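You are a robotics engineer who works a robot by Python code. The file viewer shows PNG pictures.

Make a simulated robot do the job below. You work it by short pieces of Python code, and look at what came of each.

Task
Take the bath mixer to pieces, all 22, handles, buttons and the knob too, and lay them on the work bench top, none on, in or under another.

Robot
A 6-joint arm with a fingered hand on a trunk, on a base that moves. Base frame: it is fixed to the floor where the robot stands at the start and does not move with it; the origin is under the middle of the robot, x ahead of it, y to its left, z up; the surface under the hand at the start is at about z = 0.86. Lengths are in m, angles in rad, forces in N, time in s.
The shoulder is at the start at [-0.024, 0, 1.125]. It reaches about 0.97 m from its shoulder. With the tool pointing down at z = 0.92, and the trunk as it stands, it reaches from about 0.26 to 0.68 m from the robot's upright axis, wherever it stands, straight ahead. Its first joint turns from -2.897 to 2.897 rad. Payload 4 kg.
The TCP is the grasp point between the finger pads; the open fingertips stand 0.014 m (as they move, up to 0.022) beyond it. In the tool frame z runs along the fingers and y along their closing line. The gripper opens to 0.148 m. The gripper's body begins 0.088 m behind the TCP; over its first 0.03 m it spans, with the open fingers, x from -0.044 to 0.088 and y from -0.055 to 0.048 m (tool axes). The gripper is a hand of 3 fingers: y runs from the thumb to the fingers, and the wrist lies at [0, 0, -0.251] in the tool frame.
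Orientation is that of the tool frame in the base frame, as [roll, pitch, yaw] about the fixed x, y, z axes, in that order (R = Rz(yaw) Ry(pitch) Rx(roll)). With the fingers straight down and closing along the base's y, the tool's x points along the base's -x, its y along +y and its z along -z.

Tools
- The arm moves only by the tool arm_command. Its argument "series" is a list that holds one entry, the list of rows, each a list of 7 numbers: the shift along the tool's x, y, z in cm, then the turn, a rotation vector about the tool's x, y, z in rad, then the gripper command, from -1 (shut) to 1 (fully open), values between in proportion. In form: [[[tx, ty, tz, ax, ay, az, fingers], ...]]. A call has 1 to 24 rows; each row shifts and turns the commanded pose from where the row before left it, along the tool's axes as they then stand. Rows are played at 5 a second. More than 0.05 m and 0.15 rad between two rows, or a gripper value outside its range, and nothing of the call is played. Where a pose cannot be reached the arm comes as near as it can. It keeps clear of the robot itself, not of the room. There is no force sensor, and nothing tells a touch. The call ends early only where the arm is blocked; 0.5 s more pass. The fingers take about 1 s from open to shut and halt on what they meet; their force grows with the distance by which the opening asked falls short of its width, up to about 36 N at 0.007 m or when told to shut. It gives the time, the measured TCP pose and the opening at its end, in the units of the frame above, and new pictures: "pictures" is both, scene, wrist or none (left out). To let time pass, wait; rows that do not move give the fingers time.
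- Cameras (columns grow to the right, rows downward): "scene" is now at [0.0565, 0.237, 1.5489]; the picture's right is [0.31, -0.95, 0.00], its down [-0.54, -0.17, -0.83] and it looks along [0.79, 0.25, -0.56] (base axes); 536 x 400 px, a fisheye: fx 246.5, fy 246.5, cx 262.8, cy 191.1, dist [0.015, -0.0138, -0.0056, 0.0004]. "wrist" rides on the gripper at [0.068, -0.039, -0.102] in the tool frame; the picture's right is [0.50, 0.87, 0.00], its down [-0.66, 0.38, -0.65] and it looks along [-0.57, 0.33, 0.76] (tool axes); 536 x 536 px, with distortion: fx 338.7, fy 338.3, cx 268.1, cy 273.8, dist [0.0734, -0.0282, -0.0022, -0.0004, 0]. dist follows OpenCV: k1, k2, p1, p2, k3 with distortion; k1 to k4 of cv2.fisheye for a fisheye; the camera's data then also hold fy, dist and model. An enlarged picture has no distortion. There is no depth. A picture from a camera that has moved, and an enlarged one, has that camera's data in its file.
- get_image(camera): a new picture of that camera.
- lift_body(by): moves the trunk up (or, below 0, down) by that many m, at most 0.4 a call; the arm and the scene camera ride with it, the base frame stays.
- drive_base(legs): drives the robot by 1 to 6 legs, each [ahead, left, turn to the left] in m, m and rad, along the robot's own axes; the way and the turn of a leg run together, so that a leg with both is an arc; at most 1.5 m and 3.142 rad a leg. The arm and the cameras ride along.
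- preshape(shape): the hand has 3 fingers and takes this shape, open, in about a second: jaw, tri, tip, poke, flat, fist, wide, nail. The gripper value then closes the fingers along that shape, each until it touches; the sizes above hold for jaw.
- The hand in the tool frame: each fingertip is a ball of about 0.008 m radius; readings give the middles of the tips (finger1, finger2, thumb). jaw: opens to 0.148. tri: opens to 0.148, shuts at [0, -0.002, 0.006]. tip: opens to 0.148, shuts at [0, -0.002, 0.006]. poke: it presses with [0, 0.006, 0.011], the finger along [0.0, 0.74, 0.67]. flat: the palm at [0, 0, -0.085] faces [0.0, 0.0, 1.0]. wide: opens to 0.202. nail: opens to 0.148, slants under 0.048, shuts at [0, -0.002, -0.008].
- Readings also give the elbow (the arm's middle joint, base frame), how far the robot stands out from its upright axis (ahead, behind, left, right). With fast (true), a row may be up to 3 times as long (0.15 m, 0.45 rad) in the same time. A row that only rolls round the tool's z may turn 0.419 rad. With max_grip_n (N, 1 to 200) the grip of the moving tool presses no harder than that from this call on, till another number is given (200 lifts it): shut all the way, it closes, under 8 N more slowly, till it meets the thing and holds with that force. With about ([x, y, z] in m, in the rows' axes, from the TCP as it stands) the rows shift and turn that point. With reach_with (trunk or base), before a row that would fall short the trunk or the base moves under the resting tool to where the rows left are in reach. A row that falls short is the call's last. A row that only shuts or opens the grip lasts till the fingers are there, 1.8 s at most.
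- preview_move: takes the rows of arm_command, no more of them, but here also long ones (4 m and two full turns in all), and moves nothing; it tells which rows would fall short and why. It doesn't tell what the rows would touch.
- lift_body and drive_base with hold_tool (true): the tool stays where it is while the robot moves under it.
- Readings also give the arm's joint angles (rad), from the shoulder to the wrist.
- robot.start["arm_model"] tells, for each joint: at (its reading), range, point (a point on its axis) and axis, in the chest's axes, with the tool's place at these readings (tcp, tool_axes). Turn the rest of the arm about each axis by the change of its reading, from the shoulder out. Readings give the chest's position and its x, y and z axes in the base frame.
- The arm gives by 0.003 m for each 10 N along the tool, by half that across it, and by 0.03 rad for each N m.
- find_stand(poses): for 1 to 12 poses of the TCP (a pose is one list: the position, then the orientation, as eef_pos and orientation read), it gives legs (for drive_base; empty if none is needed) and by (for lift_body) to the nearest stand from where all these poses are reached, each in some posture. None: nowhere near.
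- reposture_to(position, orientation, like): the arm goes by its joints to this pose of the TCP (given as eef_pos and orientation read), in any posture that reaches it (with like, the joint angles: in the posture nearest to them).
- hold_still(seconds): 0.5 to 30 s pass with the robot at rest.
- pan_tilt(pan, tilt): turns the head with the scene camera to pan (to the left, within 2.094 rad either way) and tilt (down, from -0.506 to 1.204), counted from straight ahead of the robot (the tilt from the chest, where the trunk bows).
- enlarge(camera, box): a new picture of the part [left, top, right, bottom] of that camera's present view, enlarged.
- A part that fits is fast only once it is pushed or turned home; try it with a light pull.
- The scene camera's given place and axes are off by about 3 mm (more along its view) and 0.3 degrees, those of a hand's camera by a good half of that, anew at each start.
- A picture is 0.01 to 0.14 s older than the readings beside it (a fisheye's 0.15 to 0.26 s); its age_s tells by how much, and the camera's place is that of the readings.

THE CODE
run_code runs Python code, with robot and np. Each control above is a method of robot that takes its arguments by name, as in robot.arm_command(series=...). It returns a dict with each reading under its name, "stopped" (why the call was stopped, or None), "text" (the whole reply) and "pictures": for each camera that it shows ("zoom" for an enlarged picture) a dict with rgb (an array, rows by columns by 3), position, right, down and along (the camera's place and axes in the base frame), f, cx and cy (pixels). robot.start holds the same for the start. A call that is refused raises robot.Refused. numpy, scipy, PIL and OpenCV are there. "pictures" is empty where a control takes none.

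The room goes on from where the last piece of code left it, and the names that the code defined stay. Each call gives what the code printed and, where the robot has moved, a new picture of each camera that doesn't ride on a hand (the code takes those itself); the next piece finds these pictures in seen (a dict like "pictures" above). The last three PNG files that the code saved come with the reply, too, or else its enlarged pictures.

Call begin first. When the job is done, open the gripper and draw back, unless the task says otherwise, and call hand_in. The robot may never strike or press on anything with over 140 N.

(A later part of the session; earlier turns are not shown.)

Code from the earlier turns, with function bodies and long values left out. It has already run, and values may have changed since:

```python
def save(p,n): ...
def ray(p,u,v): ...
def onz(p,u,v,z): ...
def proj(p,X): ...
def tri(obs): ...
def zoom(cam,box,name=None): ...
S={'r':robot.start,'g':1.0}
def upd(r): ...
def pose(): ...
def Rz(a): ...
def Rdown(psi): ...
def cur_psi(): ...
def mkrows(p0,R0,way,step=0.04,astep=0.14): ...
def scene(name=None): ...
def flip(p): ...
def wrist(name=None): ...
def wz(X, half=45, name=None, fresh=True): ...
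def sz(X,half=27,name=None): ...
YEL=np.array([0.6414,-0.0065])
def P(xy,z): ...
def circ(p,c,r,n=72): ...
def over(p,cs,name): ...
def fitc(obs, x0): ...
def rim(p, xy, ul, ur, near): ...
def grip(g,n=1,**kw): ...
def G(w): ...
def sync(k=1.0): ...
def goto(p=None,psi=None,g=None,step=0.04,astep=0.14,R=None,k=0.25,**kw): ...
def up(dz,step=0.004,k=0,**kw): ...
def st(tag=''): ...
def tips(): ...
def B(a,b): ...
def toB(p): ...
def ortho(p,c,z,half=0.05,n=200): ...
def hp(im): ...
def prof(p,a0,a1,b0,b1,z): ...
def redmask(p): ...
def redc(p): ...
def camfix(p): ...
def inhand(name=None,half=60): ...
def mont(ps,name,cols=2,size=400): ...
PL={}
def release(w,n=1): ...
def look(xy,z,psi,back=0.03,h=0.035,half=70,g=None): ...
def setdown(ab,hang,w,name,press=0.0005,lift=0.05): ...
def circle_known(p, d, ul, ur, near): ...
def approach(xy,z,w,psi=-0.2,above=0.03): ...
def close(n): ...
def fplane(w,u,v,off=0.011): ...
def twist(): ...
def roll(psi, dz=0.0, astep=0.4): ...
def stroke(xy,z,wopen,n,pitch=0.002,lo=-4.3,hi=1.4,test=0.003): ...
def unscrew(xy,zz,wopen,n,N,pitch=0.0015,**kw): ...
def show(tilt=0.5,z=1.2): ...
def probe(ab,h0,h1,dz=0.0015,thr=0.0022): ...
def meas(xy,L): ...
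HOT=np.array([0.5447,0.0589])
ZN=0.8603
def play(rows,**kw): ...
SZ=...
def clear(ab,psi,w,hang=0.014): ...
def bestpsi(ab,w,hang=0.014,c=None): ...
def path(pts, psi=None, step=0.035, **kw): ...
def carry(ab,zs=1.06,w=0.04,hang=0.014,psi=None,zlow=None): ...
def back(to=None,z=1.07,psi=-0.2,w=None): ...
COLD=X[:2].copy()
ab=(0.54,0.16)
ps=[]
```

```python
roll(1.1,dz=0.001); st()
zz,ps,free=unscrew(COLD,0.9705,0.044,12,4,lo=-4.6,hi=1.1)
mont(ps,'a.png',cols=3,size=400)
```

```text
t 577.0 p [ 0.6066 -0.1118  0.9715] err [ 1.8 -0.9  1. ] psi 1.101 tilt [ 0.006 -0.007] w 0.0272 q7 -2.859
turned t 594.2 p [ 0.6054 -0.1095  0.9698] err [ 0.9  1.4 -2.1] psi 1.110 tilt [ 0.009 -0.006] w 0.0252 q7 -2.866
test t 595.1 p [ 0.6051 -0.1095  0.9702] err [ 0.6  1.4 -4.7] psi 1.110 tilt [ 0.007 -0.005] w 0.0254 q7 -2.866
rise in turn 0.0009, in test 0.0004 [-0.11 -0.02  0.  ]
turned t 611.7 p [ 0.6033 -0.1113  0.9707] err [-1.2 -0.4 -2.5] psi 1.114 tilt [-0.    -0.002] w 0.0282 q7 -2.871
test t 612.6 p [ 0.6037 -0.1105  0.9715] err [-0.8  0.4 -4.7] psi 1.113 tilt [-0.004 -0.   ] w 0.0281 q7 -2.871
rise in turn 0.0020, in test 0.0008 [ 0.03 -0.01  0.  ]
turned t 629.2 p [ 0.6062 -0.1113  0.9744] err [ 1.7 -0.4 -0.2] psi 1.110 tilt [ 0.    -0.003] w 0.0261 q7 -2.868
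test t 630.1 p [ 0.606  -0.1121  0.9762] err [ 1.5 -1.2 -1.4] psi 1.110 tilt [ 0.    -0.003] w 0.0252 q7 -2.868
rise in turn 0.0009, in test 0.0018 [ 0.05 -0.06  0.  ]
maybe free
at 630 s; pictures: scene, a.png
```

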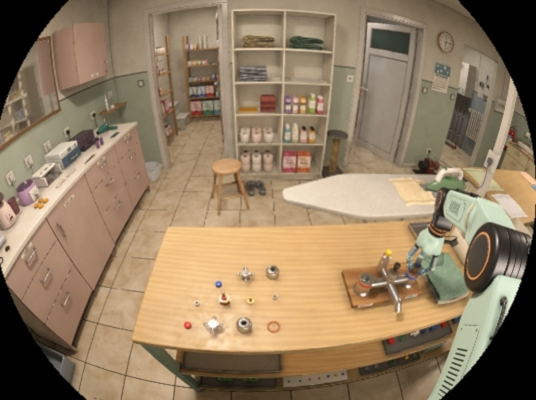

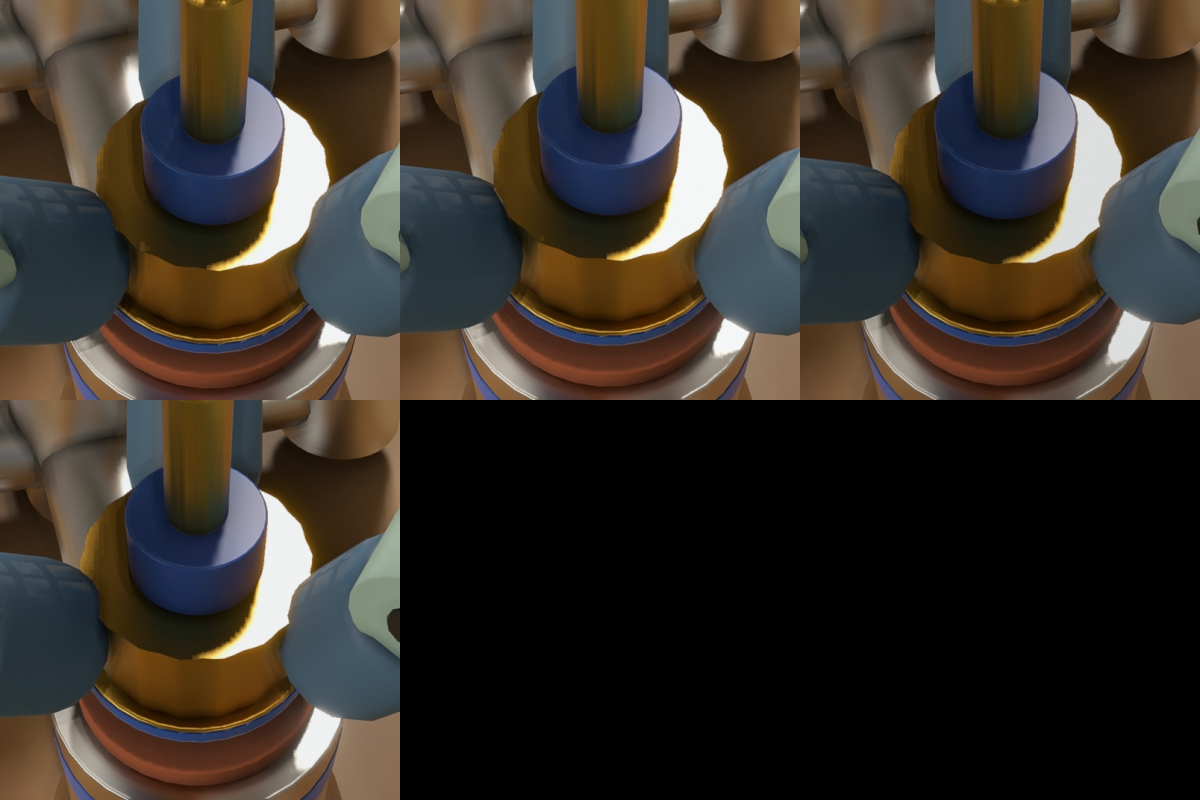

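```python
ps=[]
for i in range(2):
    up(0.002,step=0.002); st(); ps.append(wz(P(COLD,0.968),70))
    if pose()[0][2]-S['cp'][2]<-0.003: break
mont(ps,'a.png',cols=2,size=400)
```

```text
t 631.0 p [ 0.6055 -0.1118  0.9785] err [ 1.  -0.9 -1.1] psi 1.106 tilt [-0.002 -0.006] w 0.0256 q7 -2.862
 t 631.9 p [ 0.6044 -0.1114  0.9803] err [-0.1 -0.5 -1.3] psi 1.106 tilt [-0.002 -0.006] w 0.0257 q7 -2.861
at 632 s; pictures: scene, a.png
```

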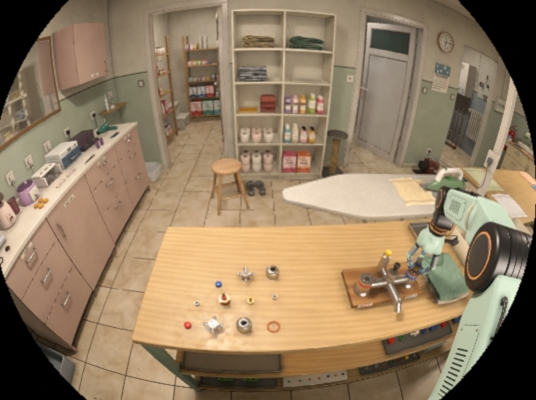

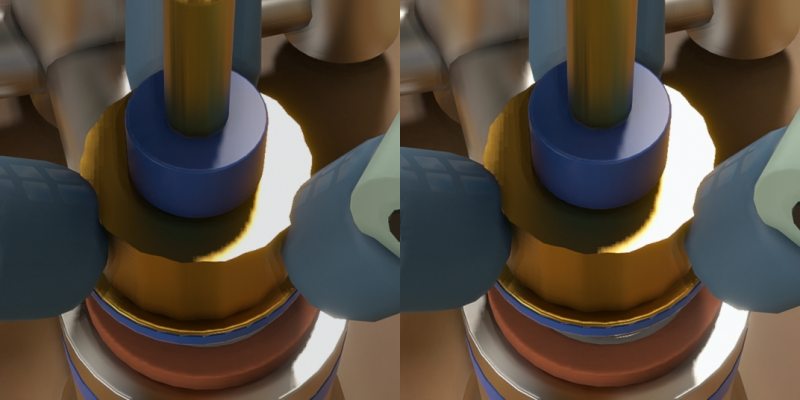

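```python
up(0.008,step=0.003); up(0.014,step=0.004); up(0.02,step=0.005); st(); ps=[wz(P(COLD,0.98),100)]
ab=(0.64,0.075)
psi=bestpsi(ab,0.048,0.025,c=0.3)
carry(ab,zs=1.06,hang=0.027,psi=psi); ps.append(inhand(half=110))
probe(ab,0.034,0.018); ps.append(inhand(half=110))
mont(ps,'a.png',cols=3,size=400)
```

```text
t 635.7 p [ 0.6045 -0.112   1.0225] err [ 0.  -1.1 -1.1] psi 1.106 tilt [-0.002 -0.006] w 0.0251 q7 -2.861
psi 0.35 clear 0.0428
  hang 0.0325 err -0.0005
  hang 0.0310 err -0.0012
  hang 0.0295 err -0.0028
  hang 0.0280 err -0.0009
  hang 0.0265 err -0.0017
  hang 0.0250 err -0.0007
  hang 0.0235 err 0.0005
  hang 0.0220 err 0.0017
  hang 0.0205 err 0.0025
at 648 s; pictures: scene, a.png
```

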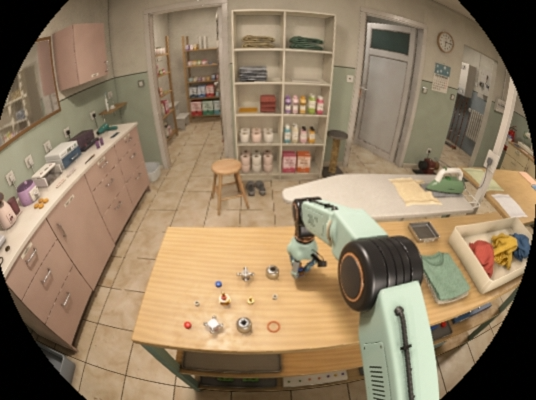

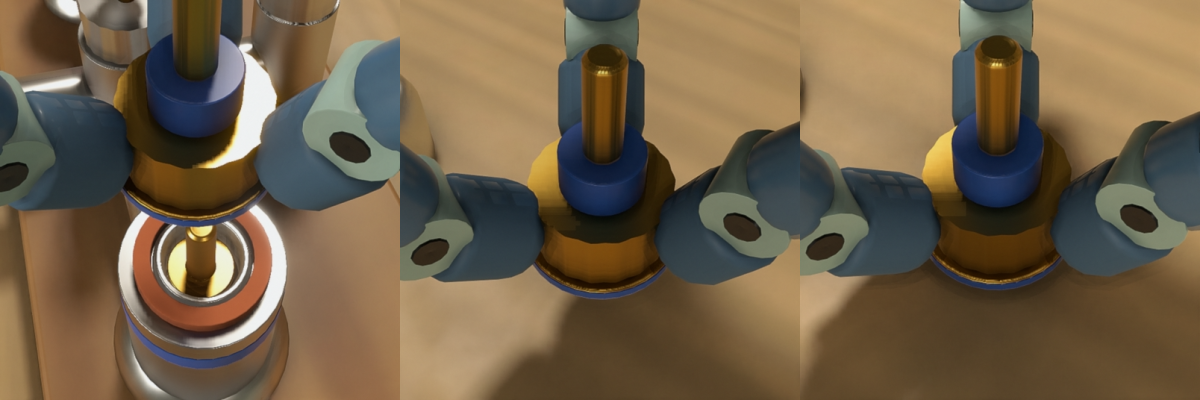

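```python
up(0.003,step=0.002); release(0.05); up(0.075,step=0.012); ps=[wz(P(B(*ab),0.89),110)]; PL['cold headgear']=ab; SZ['cold headgear']=SZ['hot headgear']
goto(P(B(0.58,0.05),1.0)); back(COLD,z=1.06)
a1=look(COLD,0.955,-0.2,back=0.04,h=0.04,half=65,g=G(0.07))
a2=look(COLD,0.955,1.1,back=0.04,h=0.04,half=65)
mont(ps,'a.png',cols=1,size=300); mont([a1,a2],'b.png',size=536)
```

```text
at 659 s; pictures: scene, a.png, b.png
```

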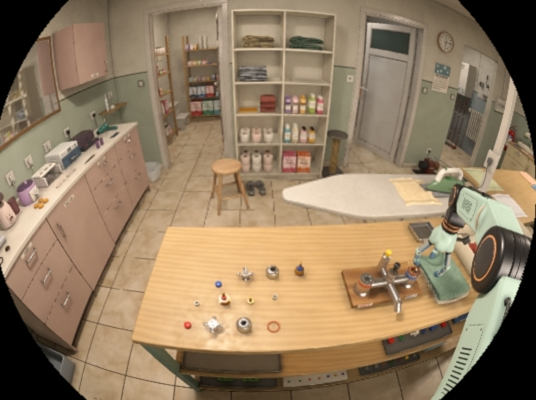

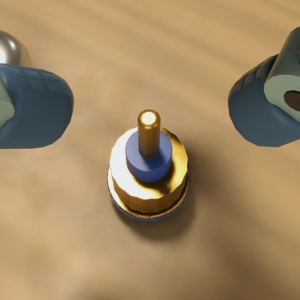

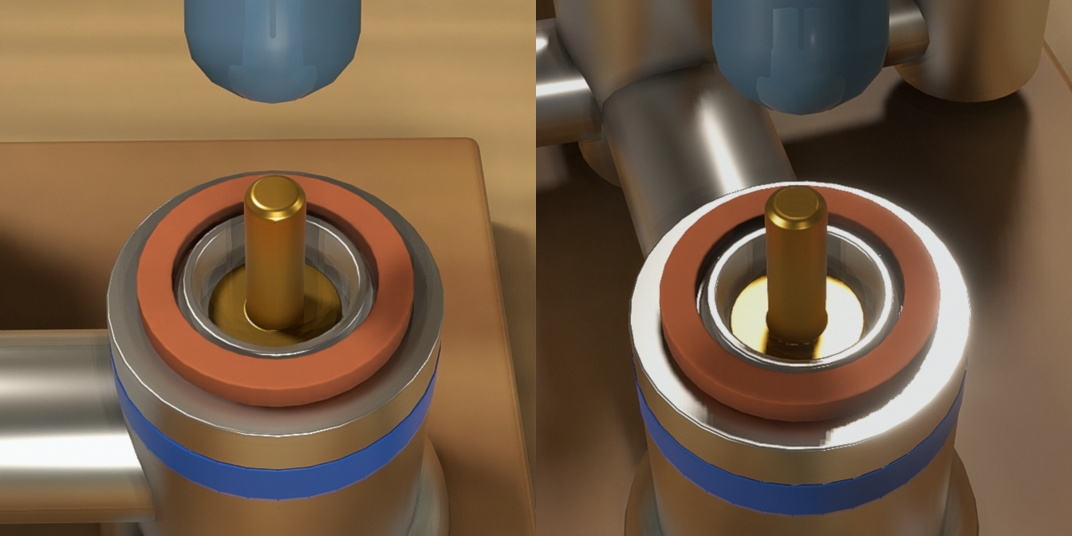

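```python
X,e=tri([(a1,275,194),(a2,261,202)]); print('stem top',X,e); JP=X[:2].copy()
X3,e=tri([(a1,275,303),(a2,264,315)]); print('body',X3,e); COLD=(X3[:2]+JP)/2
meas(COLD,[('body',[(107,303),(443,303),(275,436)],[(93,315),(434,315),(264,451)])])
approach(COLD,0.9675,0.028); ps=[wz(P(COLD,0.955),80)]
close(6)
up(0.005,step=0.002); st(); ps.append(wz(P(COLD,0.955),80))
assert pose()[0][2]-S['cp'][2]>-0.003
up(0.010,step=0.003); up(0.012,step=0.004); up(0.02,step=0.006); st(); ps+=[wz(P(COLD,0.965),90)]
mont(ps,'a.png',cols=3)
```

```text
stem top [ 0.6041 -0.1125  0.9702] [0.0004, 0.0004]
body [ 0.6044 -0.1125  0.9477] [0.0006, 0.0006]
body [0.0443, 0.9506, -0.0002] [0.0453, 0.9488, -0.0001]
at t 663.1 p [ 0.6032 -0.1126  0.9662] err [-0.8 -0.1 -1. ] psi -0.200 tilt [-0.003 -0.001] w 0.0277 q7 -1.562
closed t 664.9 p [ 0.6034 -0.1126  0.9663] err [-0.6 -0.1 -0.9] psi -0.200 tilt [-0.003 -0.001] w 0.0069 q7 -1.562
tips [[0.0097, 0.0052, 0.0049], [-0.0074, 0.0043, 0.0053], [0.0005, -0.0113, 0.004]]
 t 665.8 p [ 0.6046 -0.1131  0.9717] err [ 0.4 -0.6 -0.8] psi -0.200 tilt [-0.001 -0.001] w 0.0069 q7 -1.562
 t 669.3 p [ 0.6043 -0.1122  1.0145] err [0.1 0.3 0. ] psi -0.200 tilt [-0.001 -0.001] w 0.0066 q7 -1.562
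at 669 s; pictures: scene, a.png
```

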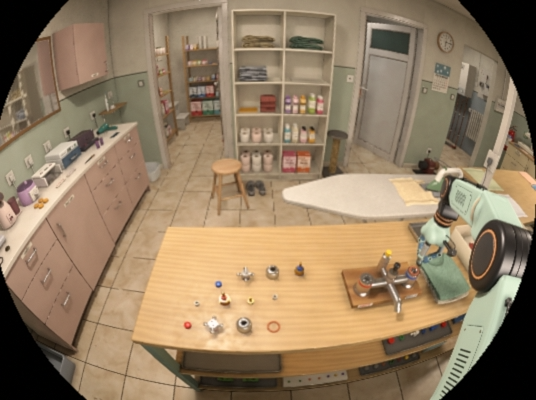

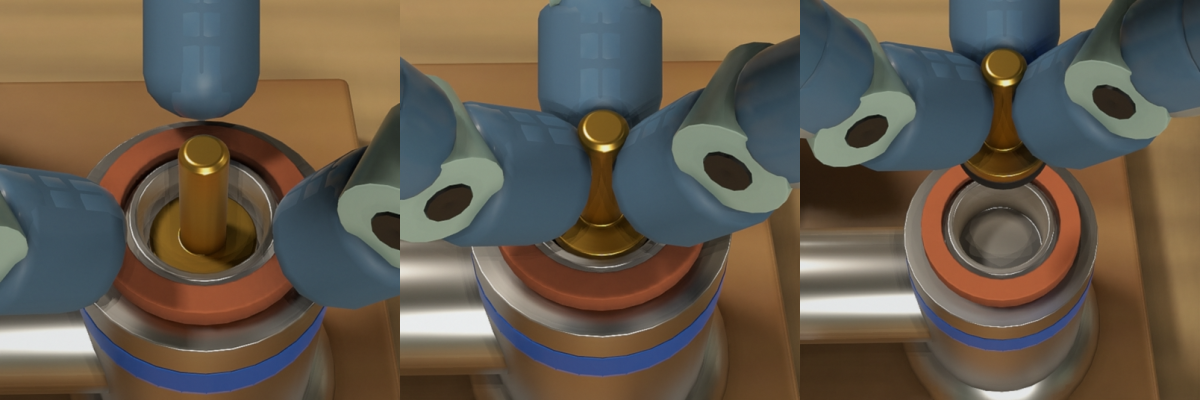

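```python
ab=(0.54,0.09)
carry(ab,zs=1.06,w=0.03,hang=0.028); ps=setdown(ab,0.0282,0.03,'cold jumper',lift=0.05)[1:]; SZ['cold jumper']=SZ['hot jumper']
back(COLD,z=1.06)
upd(robot.preshape(shape='nail')); S['g']=1; grip(G(0.047),2)
goto(P(COLD,1.0),psi=-0.2); goto(P(COLD,0.965),step=0.015); goto(P(COLD,0.952),step=0.005); goto(P(COLD,0.9468),step=0.002); st(); tips()
ps.append(wz(P(COLD,0.95),100))
close(5); ps.append(wz(P(COLD,0.95),100))
up(0.007,step=0.004); st(); tips(); ps.append(wz(P(COLD,0.95),100))
mont(ps,'a.png',cols=3,size=430)
```

```text
psi -0.15 clear 0.0268
down t 675.2 p [0.4835 0.2586 0.89  ] err [0.6 0.7 0.8] psi -0.148 tilt [-0.001 -0.001] w 0.0066 q7 -0.89
 t 688.5 p [ 0.6044 -0.1123  0.9477] err [0.1 0.1 0.7] psi -0.200 tilt [0.003 0.002] w 0.0476 q7 -1.566
tips [[0.0266, 0.0163, -0.0084], [-0.0267, 0.016, -0.0078], [0.0007, -0.0305, -0.008]]
closed t 690.1 p [ 0.6042 -0.1122  0.9481] err [-0.1  0.2  1.1] psi -0.200 tilt [0.003 0.002] w 0.0316 q7 -1.566
tips [[0.0192, 0.0097, -0.0085], [-0.0208, 0.0115, -0.0079], [0.0, -0.0251, -0.0076]]
 t 690.9 p [ 0.6042 -0.1122  0.9536] err [-0.   0.3 -0.2] psi -0.200 tilt [0.001 0.002] w 0.0315 q7 -1.567
tips [[0.0194, 0.0103, -0.007], [-0.0208, 0.0115, -0.0079], [0.0, -0.0251, -0.0076]]
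at 691 s; pictures: scene, a.png
```

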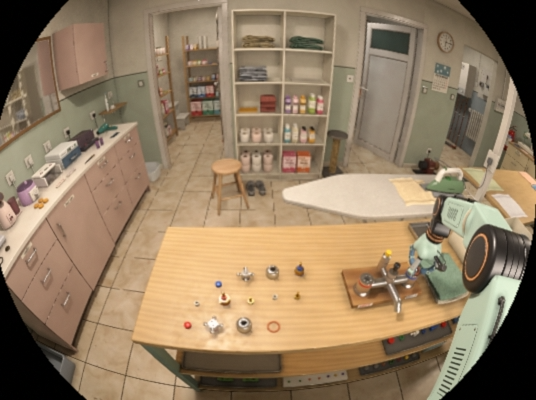

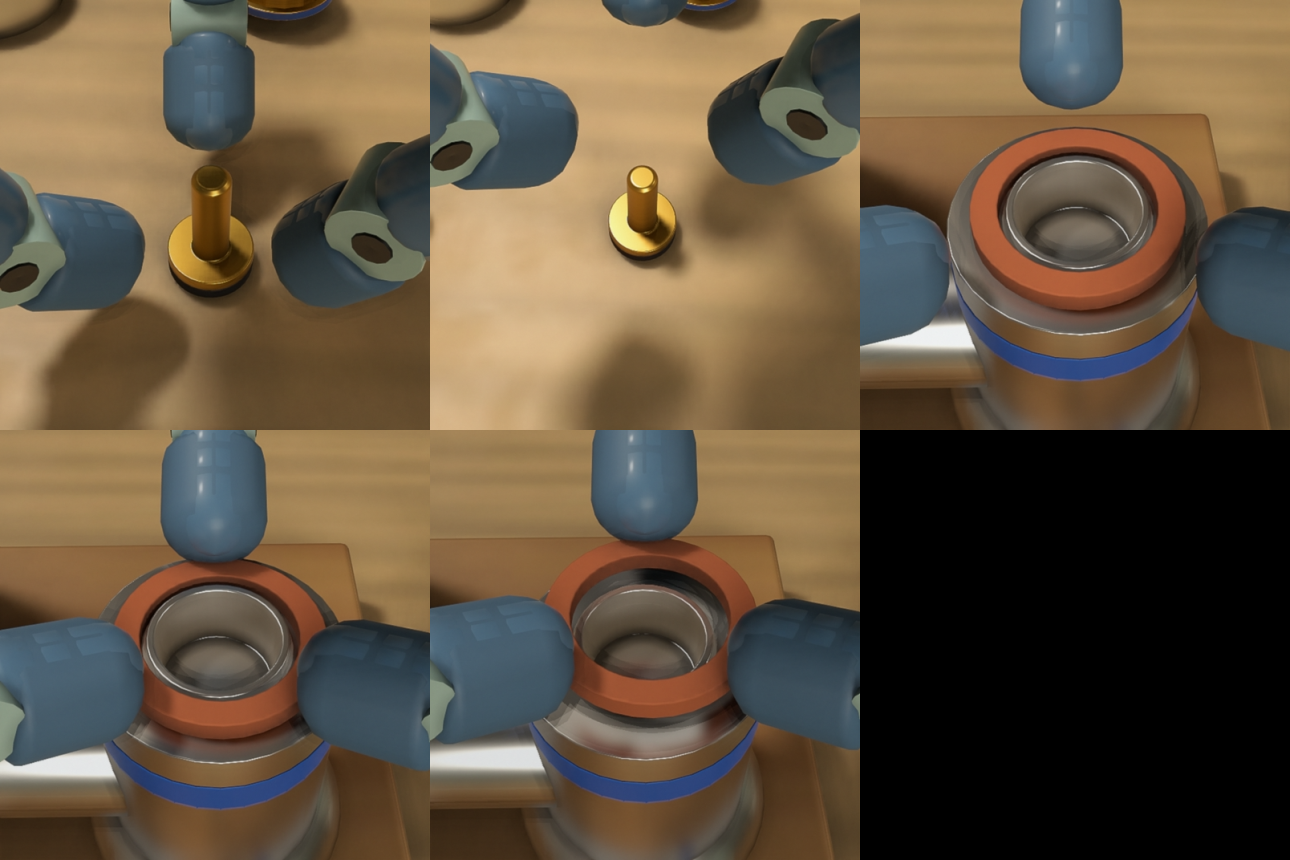

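```python
ab=(0.44,0.09)
up(0.016,step=0.008); path([P(B(0.44,-0.29),0.98),P(B(0.44,-0.08),0.98),P(B(*ab),0.90)],step=0.03); st(); ps=[inhand(half=110)]
goto(P(B(*ab),0.867),step=0.012); goto(P(B(*ab),ZN+0.0005),step=0.003,k=0); st(); ps.append(inhand(half=110))
release(0.047); up(0.03,step=0.008); ps.append(wz(P(B(*ab),0.863),110)); PL['cold washer']=ab; SZ['cold washer']=SZ['hot washer']
path([P(B(0.44,0.07),0.98),P(B(0.47,-0.1),1.07)])
upd(robot.preshape(shape='tri')); S['g']=1
DIV=(HOT+COLD)/2
a1=look(DIV,0.975,-0.2,back=0.05,h=0.06,half=65,g=G(0.1))
a2=look(DIV,0.975,-1.77,back=0.05,h=0.06,half=65)
mont(ps,'a.png',cols=3,size=350); mont([a1,a2],'b.png',size=536)
```

```text
t 695.9 p [0.386  0.2279 0.9008] err [-1.6  1.5  0.6] psi -0.199 tilt [-0.002 -0.004] w 0.0316 q7 -0.766
 t 697.9 p [0.3884 0.2252 0.8612] err [ 0.3 -0.7  0.4] psi -0.199 tilt [-0.002 -0.   ] w 0.0318 q7 -0.764
at 707 s; pictures: scene, a.png, b.png
```

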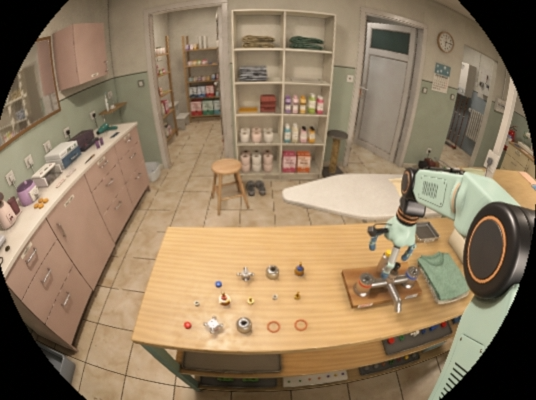

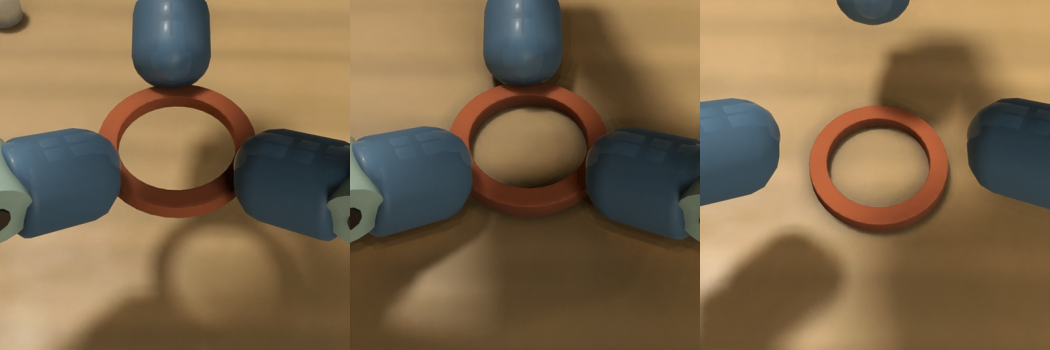

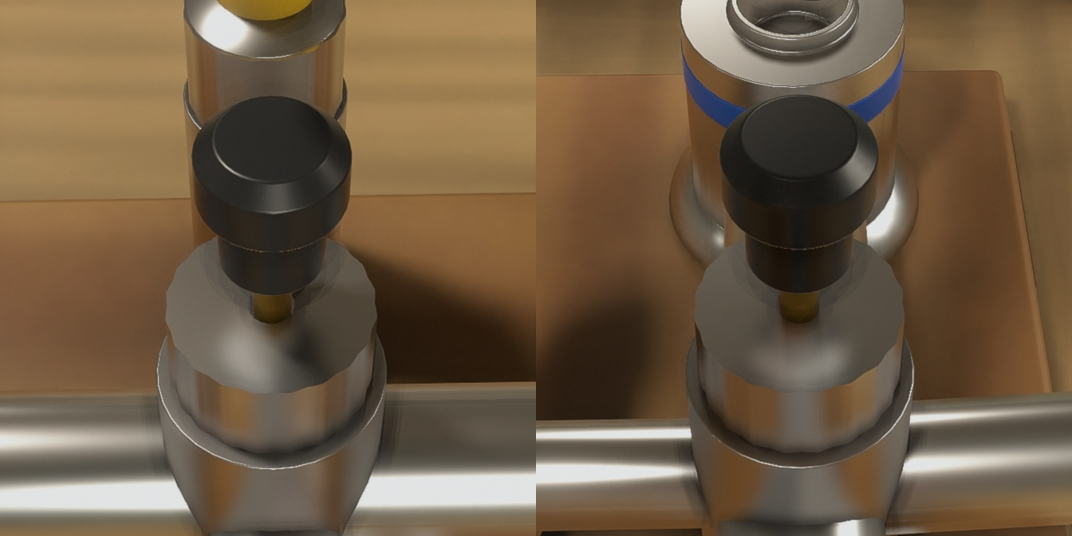

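```python
X,e=tri([(a1,271,138),(a2,263,137)]); print('knob top',X,e); KN=X[:2].copy()
X3,e=tri([(a1,271,308),(a2,263,305)]); print('cap top',X3,e); DIV=X3[:2].copy()
meas(KN,[('knob top',[(212,138),(330,138),(271,181)],[(204,137),(322,137),(263,179)]),
('knob shoulder',[(191,158),(352,158),(271,213)],[(184,156),(343,156),(263,210)]),
('knob rim bot',[(194,190),(349,190),(271,251)],[(186,188),(340,188),(263,249)]),
('knob neck bot',[(219,255),(324,255),(271,295)],[(211,253),(315,253),(263,293)])])
meas(DIV,[('cap top',[(165,308),(377,308),(271,393)],[(158,305),(368,305),(263,392)]),
('cap bot',[(169,368),(372,368),(271,452)],[(162,366),(364,366),(263,451)]),
('body top',[(157,372),(386,372),(271,468)],[(150,370),(378,370),(263,466)])])
```

```text
knob top [ 0.5752 -0.027   1.0023] [0.0, 0.0]
cap top [ 0.5751 -0.0271  0.9648] [0.0002, 0.0002]
knob top [0.0156, 1.0025, -0.0] [0.0157, 1.0026, 0.0]
knob shoulder [0.0216, 0.9997, 0.0001] [0.0214, 0.9998, 0.0001]
knob rim bot [0.0213, 0.9917, 0.0001] [0.0213, 0.9918, -0.0]
knob neck bot [0.0153, 0.9779, 0.0] [0.0152, 0.9781, -0.0001]
cap top [0.0322, 0.9656, -0.0001] [0.0319, 0.9653, -0.0001]
cap bot [0.0326, 0.9494, -0.0002] [0.0325, 0.9493, -0.0002]
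body top [0.0368, 0.9482, -0.0001] [0.0367, 0.9484, -0.0]
at 707 s; pictures: none, as the robot has not moved
```

```python
approach(DIV,0.991,0.036,above=0.04); ps=[wz(P(DIV,0.98),80)]
close(12); ps.append(wz(P(DIV,0.98),80))
for i in range(2):
    up(0.002,step=0.002); st()
ps.append(wz(P(DIV,0.98),80))
mont(ps,'a.png',cols=3,size=450)
```

```text
at t 712.0 p [ 0.5747 -0.0271  0.9907] err [-0.3  0.  -0.2] psi -0.202 tilt [0.003 0.004] w 0.034 q7 -1.422
closed t 713.7 p [ 0.5749 -0.0273  0.9903] err [-0.1 -0.2 -0.6] psi -0.202 tilt [0.003 0.004] w 0.0132 q7 -1.421
tips [[0.0121, 0.0073, 0.0054], [-0.0118, 0.0067, 0.0052], [0.0004, -0.0126, 0.0052]]
 t 714.2 p [ 0.5753 -0.0272  0.9916] err [ 0.2 -0.1 -1.4] psi -0.202 tilt [0.003 0.004] w 0.0132 q7 -1.422
 t 715.0 p [ 0.5756 -0.0276  0.992 ] err [ 0.5 -0.5 -3. ] psi -0.202 tilt [0.003 0.004] w 0.0131 q7 -1.422
at 715 s; pictures: scene, a.png
```

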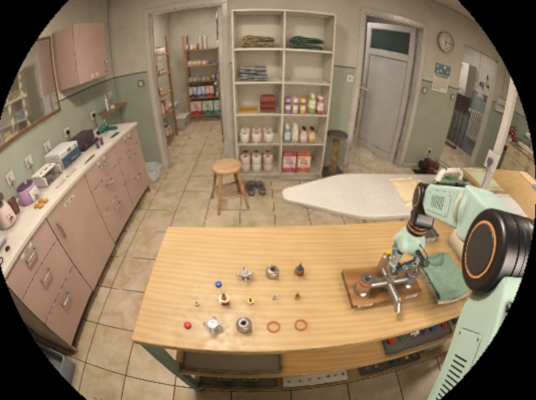

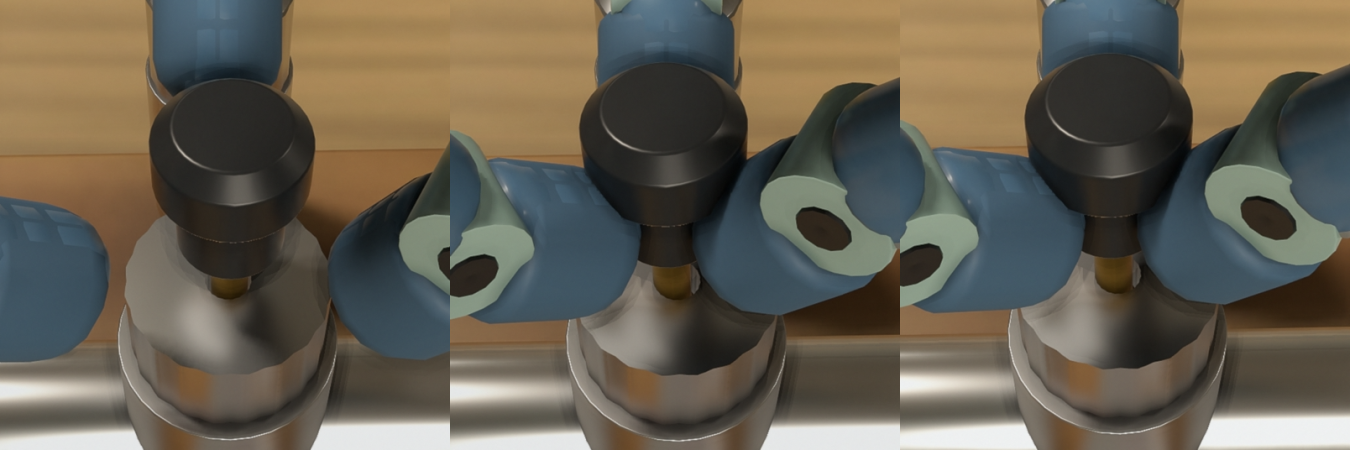

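```python
ps=[]
for i in range(3):
    up(0.0016,step=0.002); st(); ps.append(wz(P(DIV,0.98),80))
    e=pose()[0][2]-S['cp'][2]
    if e>-0.002 or e<-0.007: break
mont(ps,'a.png',cols=3,size=450)
```

```text
t 715.7 p [ 0.575  -0.0259  0.9964] err [-0.1  1.2 -0.2] psi -0.200 tilt [ 0.002 -0.005] w 0.0131 q7 -1.414
at 716 s; pictures: scene, a.png
```

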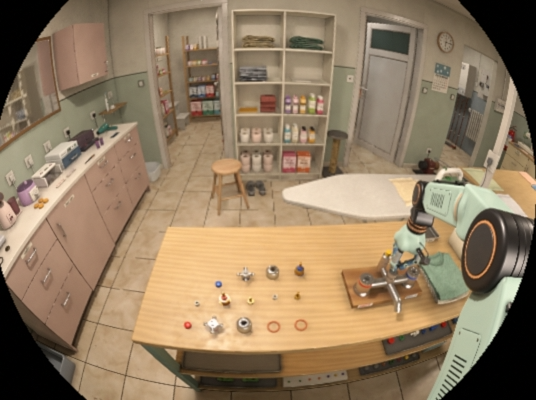

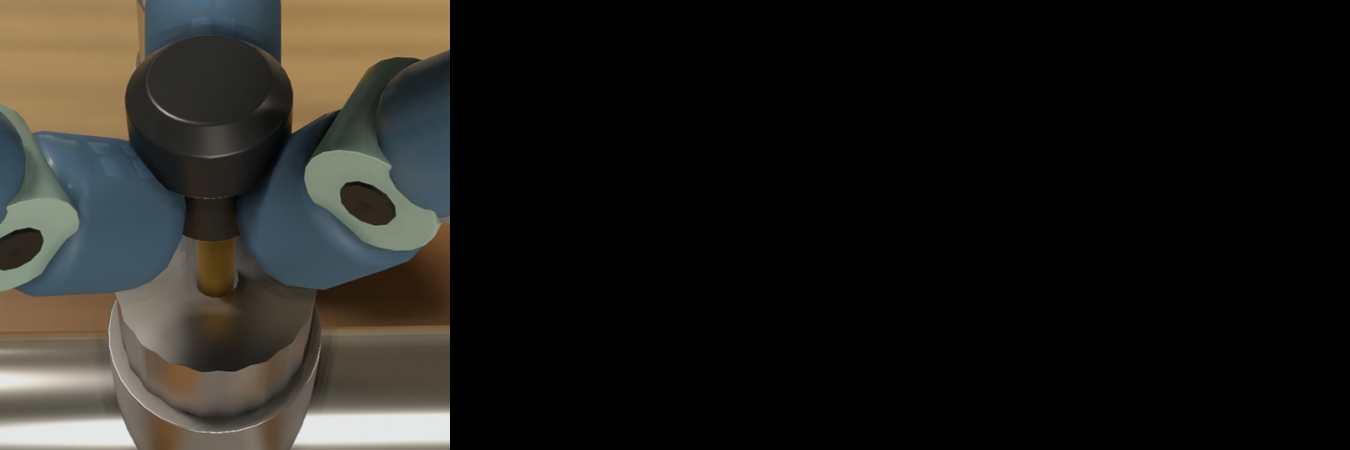

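```python
up(0.006,step=0.003,max_grip_n=6); st(); ps=[wz(P(DIV,0.985),80)]
assert pose()[0][2]-S['cp'][2]>-0.003
up(0.012,step=0.004); st(); ps.append(wz(P(DIV,0.985),80))
assert pose()[0][2]-S['cp'][2]>-0.003
up(0.02,step=0.006); st(); ps.append(wz(P(DIV,0.995),100))
mont(ps,'a.png',cols=3,size=450)
```

```text
t 716.5 p [ 0.5754 -0.0272  1.003 ] err [ 0.3 -0.1  0.4] psi -0.200 tilt [ 0.002 -0.005] w 0.0129 q7 -1.414
 t 717.6 p [ 0.5748 -0.0267  1.0142] err [-0.3  0.4 -0.4] psi -0.200 tilt [ 0.002 -0.005] w 0.0129 q7 -1.415
 t 718.9 p [ 0.5755 -0.0264  1.0335] err [ 0.4  0.7 -1.1] psi -0.200 tilt [ 0.002 -0.005] w 0.0129 q7 -1.415
at 719 s; pictures: scene, a.png
```

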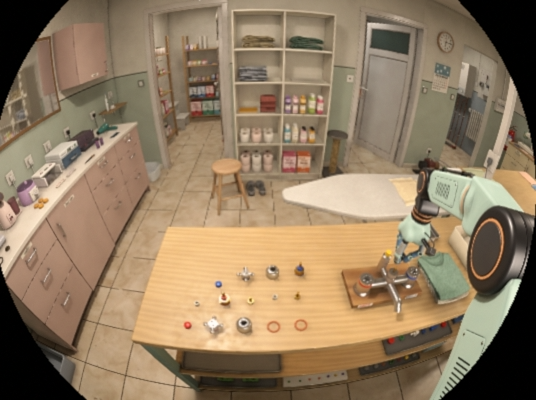

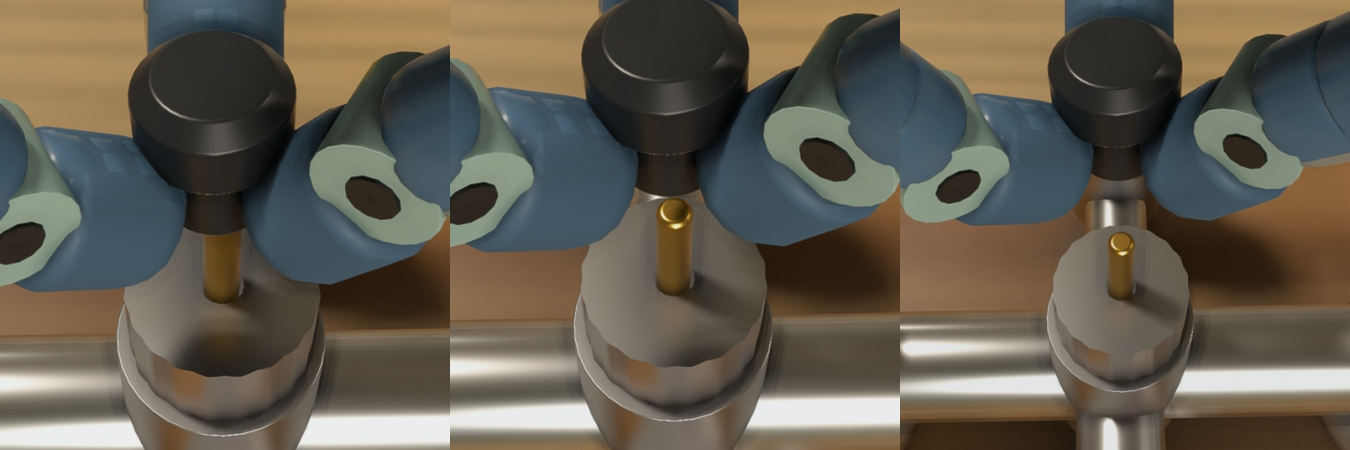

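```python
ab=(0.545,0.018)
carry(ab,zs=1.04,w=0.036)
goto(P(B(*ab),0.883),step=0.01); goto(P(B(*ab),0.875),step=0.003,k=0); st(); ps=[inhand(half=90)]
release(0.017); st(); ps.append(inhand(half=90)); release(0.022); release(0.038); ps.append(inhand(half=90))
up(0.045,step=0.01); ps.append(wz(P(B(*ab),0.875),90)); PL['knob']=ab; SZ['knob']=(0.011,0.025)
mont(ps,'a.png',cols=4,size=340)
back(YEL,z=1.05)
YEL=DIV+0.065*np.array([np.cos(0.335),np.sin(0.335)])
a1=look(YEL,0.965,-1.77,back=0.05,h=0.06,half=65,g=G(0.1))
a2=look(YEL,0.965,-0.2,back=0.05,h=0.07,half=65)
mont([a1,a2],'b.png',size=536)
```

```text
psi -0.05 clear 0.0226
 t 724.2 p [0.5112 0.1904 0.8753] err [ 0.6 -0.9  0.3] psi -0.052 tilt [0.002 0.001] w 0.0141 q7 -1.133
 t 724.9 p [0.5111 0.1904 0.8755] err [ 0.5 -0.9  0.5] psi -0.052 tilt [0.002 0.001] w 0.016 q7 -1.133
at 736 s; pictures: scene, a.png, b.png
```

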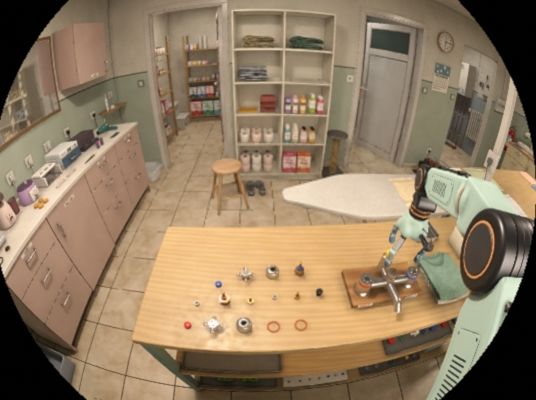

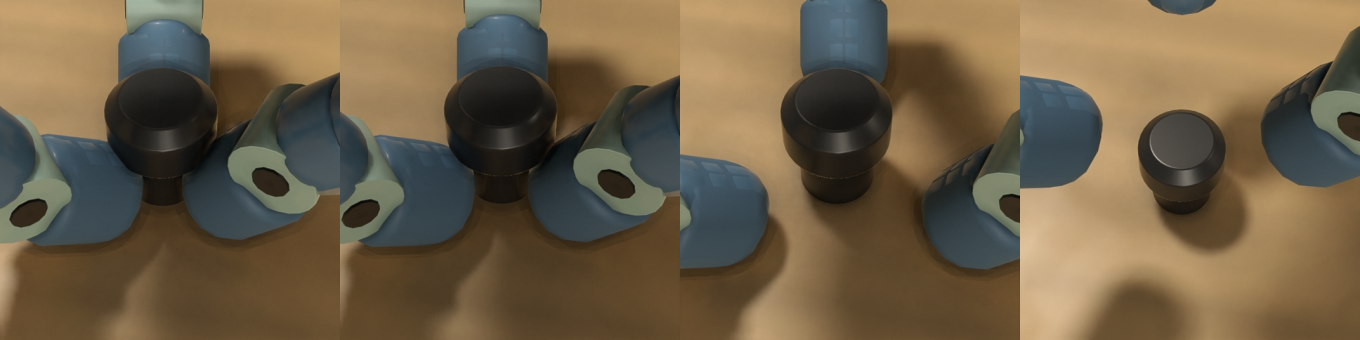

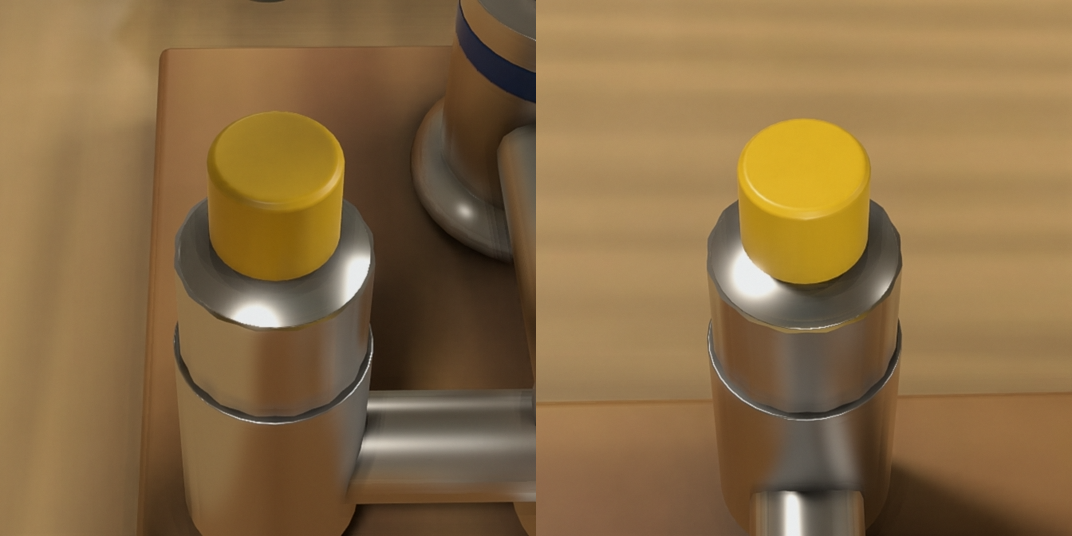

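```python
X,e=tri([(a1,276,161),(a2,268,168)]); print('yel top',X,e); YEL=X[:2].copy()
meas(YEL,[('yel top',[(207,161),(345,161),(276,211)],[(201,168),(335,168),(268,219)]),
('yel bot',[(211,230),(340,230),(275,279)],[(205,232),(332,232),(268,283)]),
('nut top',[(174,250),(376,250),(275,329)],[(170,252),(366,252),(268,333)]),
('nut bot',[(177,335),(371,335),(274,417)],[(174,332),(362,332),(268,413)]),
('body top',[(173,340),(374,340),(274,423)],[(171,337),(366,337),(268,419)])])
print(np.linalg.norm(YEL-DIV))
```

```text
yel top [ 0.6355 -0.0059  0.989 ] [0.0003, 0.0003]
yel top [0.0186, 0.989, 0.0002] [0.0186, 0.9896, 0.0002]
yel bot [0.0184, 0.9745, 0.0002] [0.0186, 0.9751, 0.0002]
nut top [0.0292, 0.9702, 0.0002] [0.0291, 0.9702, 0.0001]
nut bot [0.0302, 0.9485, 0.0002] [0.03, 0.9491, 0.0001]
body top [0.0314, 0.9478, 0.0001] [0.0313, 0.9484, 0.0001]
0.06394112032789302
at 736 s; pictures: none, as the robot has not moved
```

```python
approach(YEL,0.9885,0.036,above=0.04); ps=[wz(P(YEL,0.975),80)]
close(12); ps.append(wz(P(YEL,0.975),80))
for i in range(2):
    up(0.002,step=0.002); st()
ps.append(wz(P(YEL,0.975),80))
mont(ps,'a.png',cols=3,size=450)
```

```text
at t 740.1 p [ 0.6356 -0.0074  0.989 ] err [ 0.1 -1.1  0.4] psi -0.202 tilt [-0.003  0.002] w 0.0362 q7 -1.384
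closed t 742.0 p [ 0.6351 -0.0072  0.9882] err [-0.4 -0.9 -0.4] psi -0.202 tilt [-0.003  0.002] w 0.0152 q7 -1.382
tips [[0.0134, 0.0068, 0.0054], [-0.0127, 0.0071, 0.0057], [-0.0005, -0.014, 0.0051]]
 t 742.4 p [ 0.6351 -0.0072  0.9886] err [-0.4 -1.3 -1.9] psi -0.202 tilt [-0.003  0.002] w 0.0151 q7 -1.382
 t 743.2 p [ 0.6377 -0.0072  0.9914] err [ 2.2 -1.3 -1.1] psi -0.202 tilt [-0.003  0.002] w 0.0151 q7 -1.382
at 743 s; pictures: scene, a.png
```

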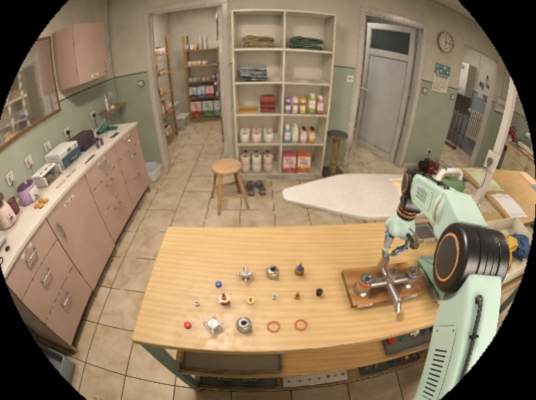

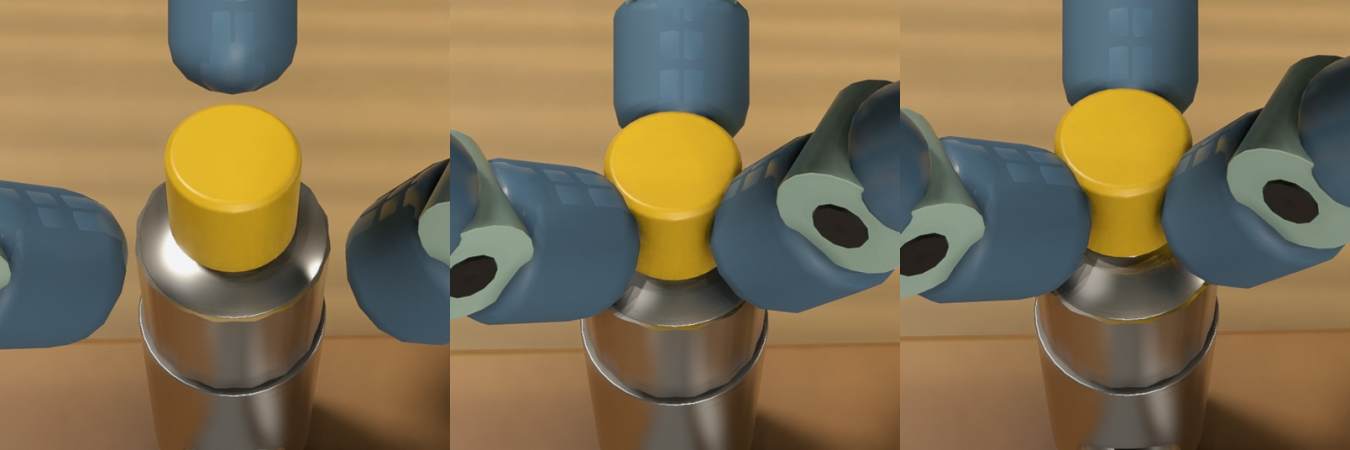

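```python
up(0.008,step=0.003,max_grip_n=5); st(); ps=[wz(P(YEL,0.98),80)]
assert pose()[0][2]-S['cp'][2]>-0.003
up(0.012,step=0.004); st(); ps.append(wz(P(YEL,0.985),80))
up(0.02,step=0.006); st(); ps.append(wz(P(YEL,0.995),100))
mont(ps,'a.png',cols=3,size=450)
```

```text
t 744.2 p [ 0.6356 -0.0058  0.9997] err [ 0.1  0.1 -0.8] psi -0.202 tilt [-0.003  0.002] w 0.0154 q7 -1.382
 t 745.3 p [ 0.6369 -0.0062  1.012 ] err [ 1.4 -0.3 -0.5] psi -0.202 tilt [-0.002  0.002] w 0.0151 q7 -1.381
 t 746.6 p [ 0.6342 -0.0064  1.0311] err [-1.3 -0.5 -1.4] psi -0.202 tilt [-0.003  0.002] w 0.0151 q7 -1.382
at 747 s; pictures: scene, a.png
```

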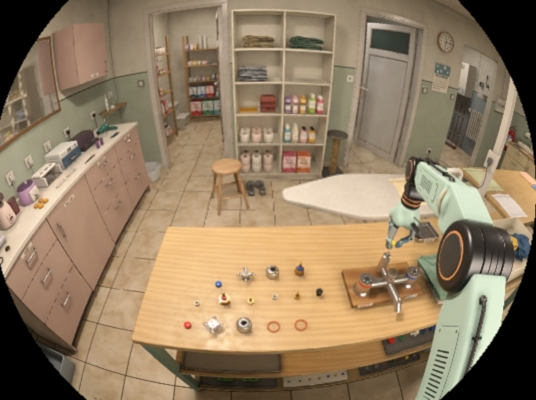

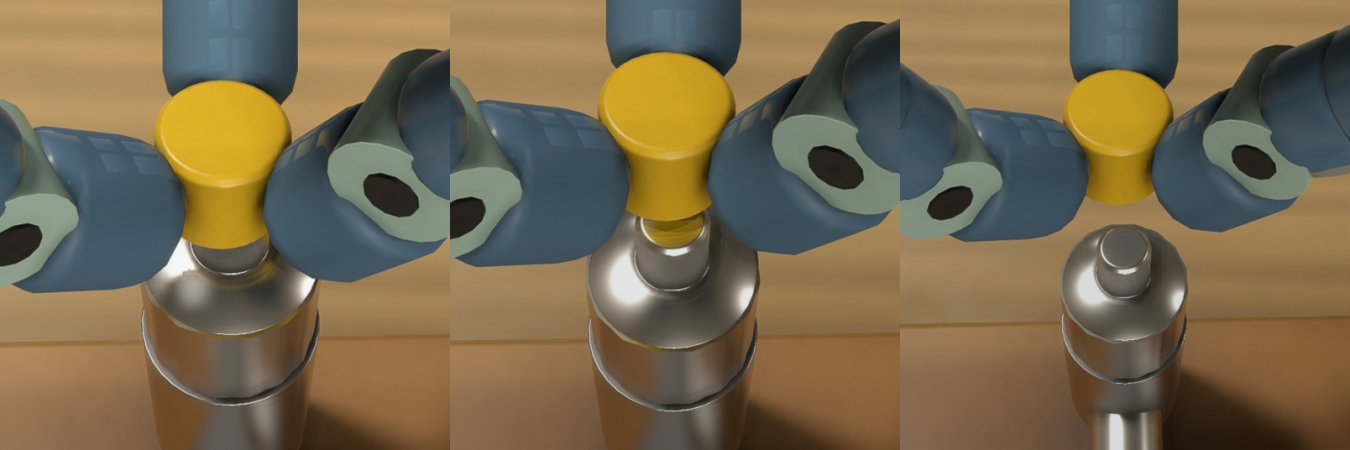

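```python
ab=(0.435,0.49)
carry(ab,zs=1.04,w=0.034); ps=setdown(ab,0.0135,0.034,'yellow cap',lift=0.04)[1:]; SZ['yellow cap']=(0.01,0.016)
goto(P(B(0.44,0.47),0.98)); back(YEL,z=1.04,psi=-1.5); roll(-4.4)
approach(YEL,0.9675,0.044,psi=-4.4,above=0.05); ps.append(wz(P(YEL,0.962),80))
close(22); ps.append(wz(P(YEL,0.962),80))
for a in [-4.25,-4.1,-3.95,-3.8]:
    goto(psi=a,astep=0.1,k=0); st(); print('   twist',twist())
    if a in(-3.95,-3.8): ps.append(wz(P(YEL,0.962),80))
mont(ps,'a.png',cols=3,size=450)
```

```text
psi -0.25 clear 0.022
down t 754.3 p [0.2552 0.6037 0.8758] err [-0.3  0.3  0.3] psi -0.256 tilt [ 0.001 -0.002] w 0.0148 q7 -0.11
at t 768.3 p [ 0.6376 -0.0043  0.9678] err [1.6 1.2 0.2] psi -4.398 tilt [ 0.002 -0.004] w 0.0435 q7 2.822
closed t 770.0 p [ 0.6366 -0.0051  0.9661] err [ 0.6  0.4 -1.5] psi -4.398 tilt [ 0.002 -0.004] w 0.0248 q7 2.822
tips [[0.0175, 0.011, 0.006], [-0.0175, 0.0103, 0.0048], [0.0003, -0.0181, 0.0055]]
 t 770.9 p [ 0.6369 -0.006   0.9656] err [ 0.9 -0.5 -2. ] psi -4.249 tilt [-0.001  0.001] w 0.0247 q7 2.669
   twist [ 0.1   0.08 -0.01]
 t 771.8 p [ 0.6371 -0.0064  0.9654] err [ 1.1 -0.9 -2.2] psi -4.107 tilt [0.002 0.002] w 0.0244 q7 2.525
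   twist [ 0.08  0.18 -0.01]
 t 772.6 p [ 0.6368 -0.0056  0.9656] err [ 0.8 -0.1 -2. ] psi -3.955 tilt [0.002 0.   ] w 0.0244 q7 2.375
   twist [ 0.06  0.13 -0.01]
 t 773.4 p [ 0.6351 -0.0022  0.9655] err [-0.9  3.3 -2.1] psi -3.801 tilt [-0.002  0.007] w 0.0235 q7 2.22
   twist [-0.66 -0.51  0.02]
at 773 s; pictures: scene, a.png
```

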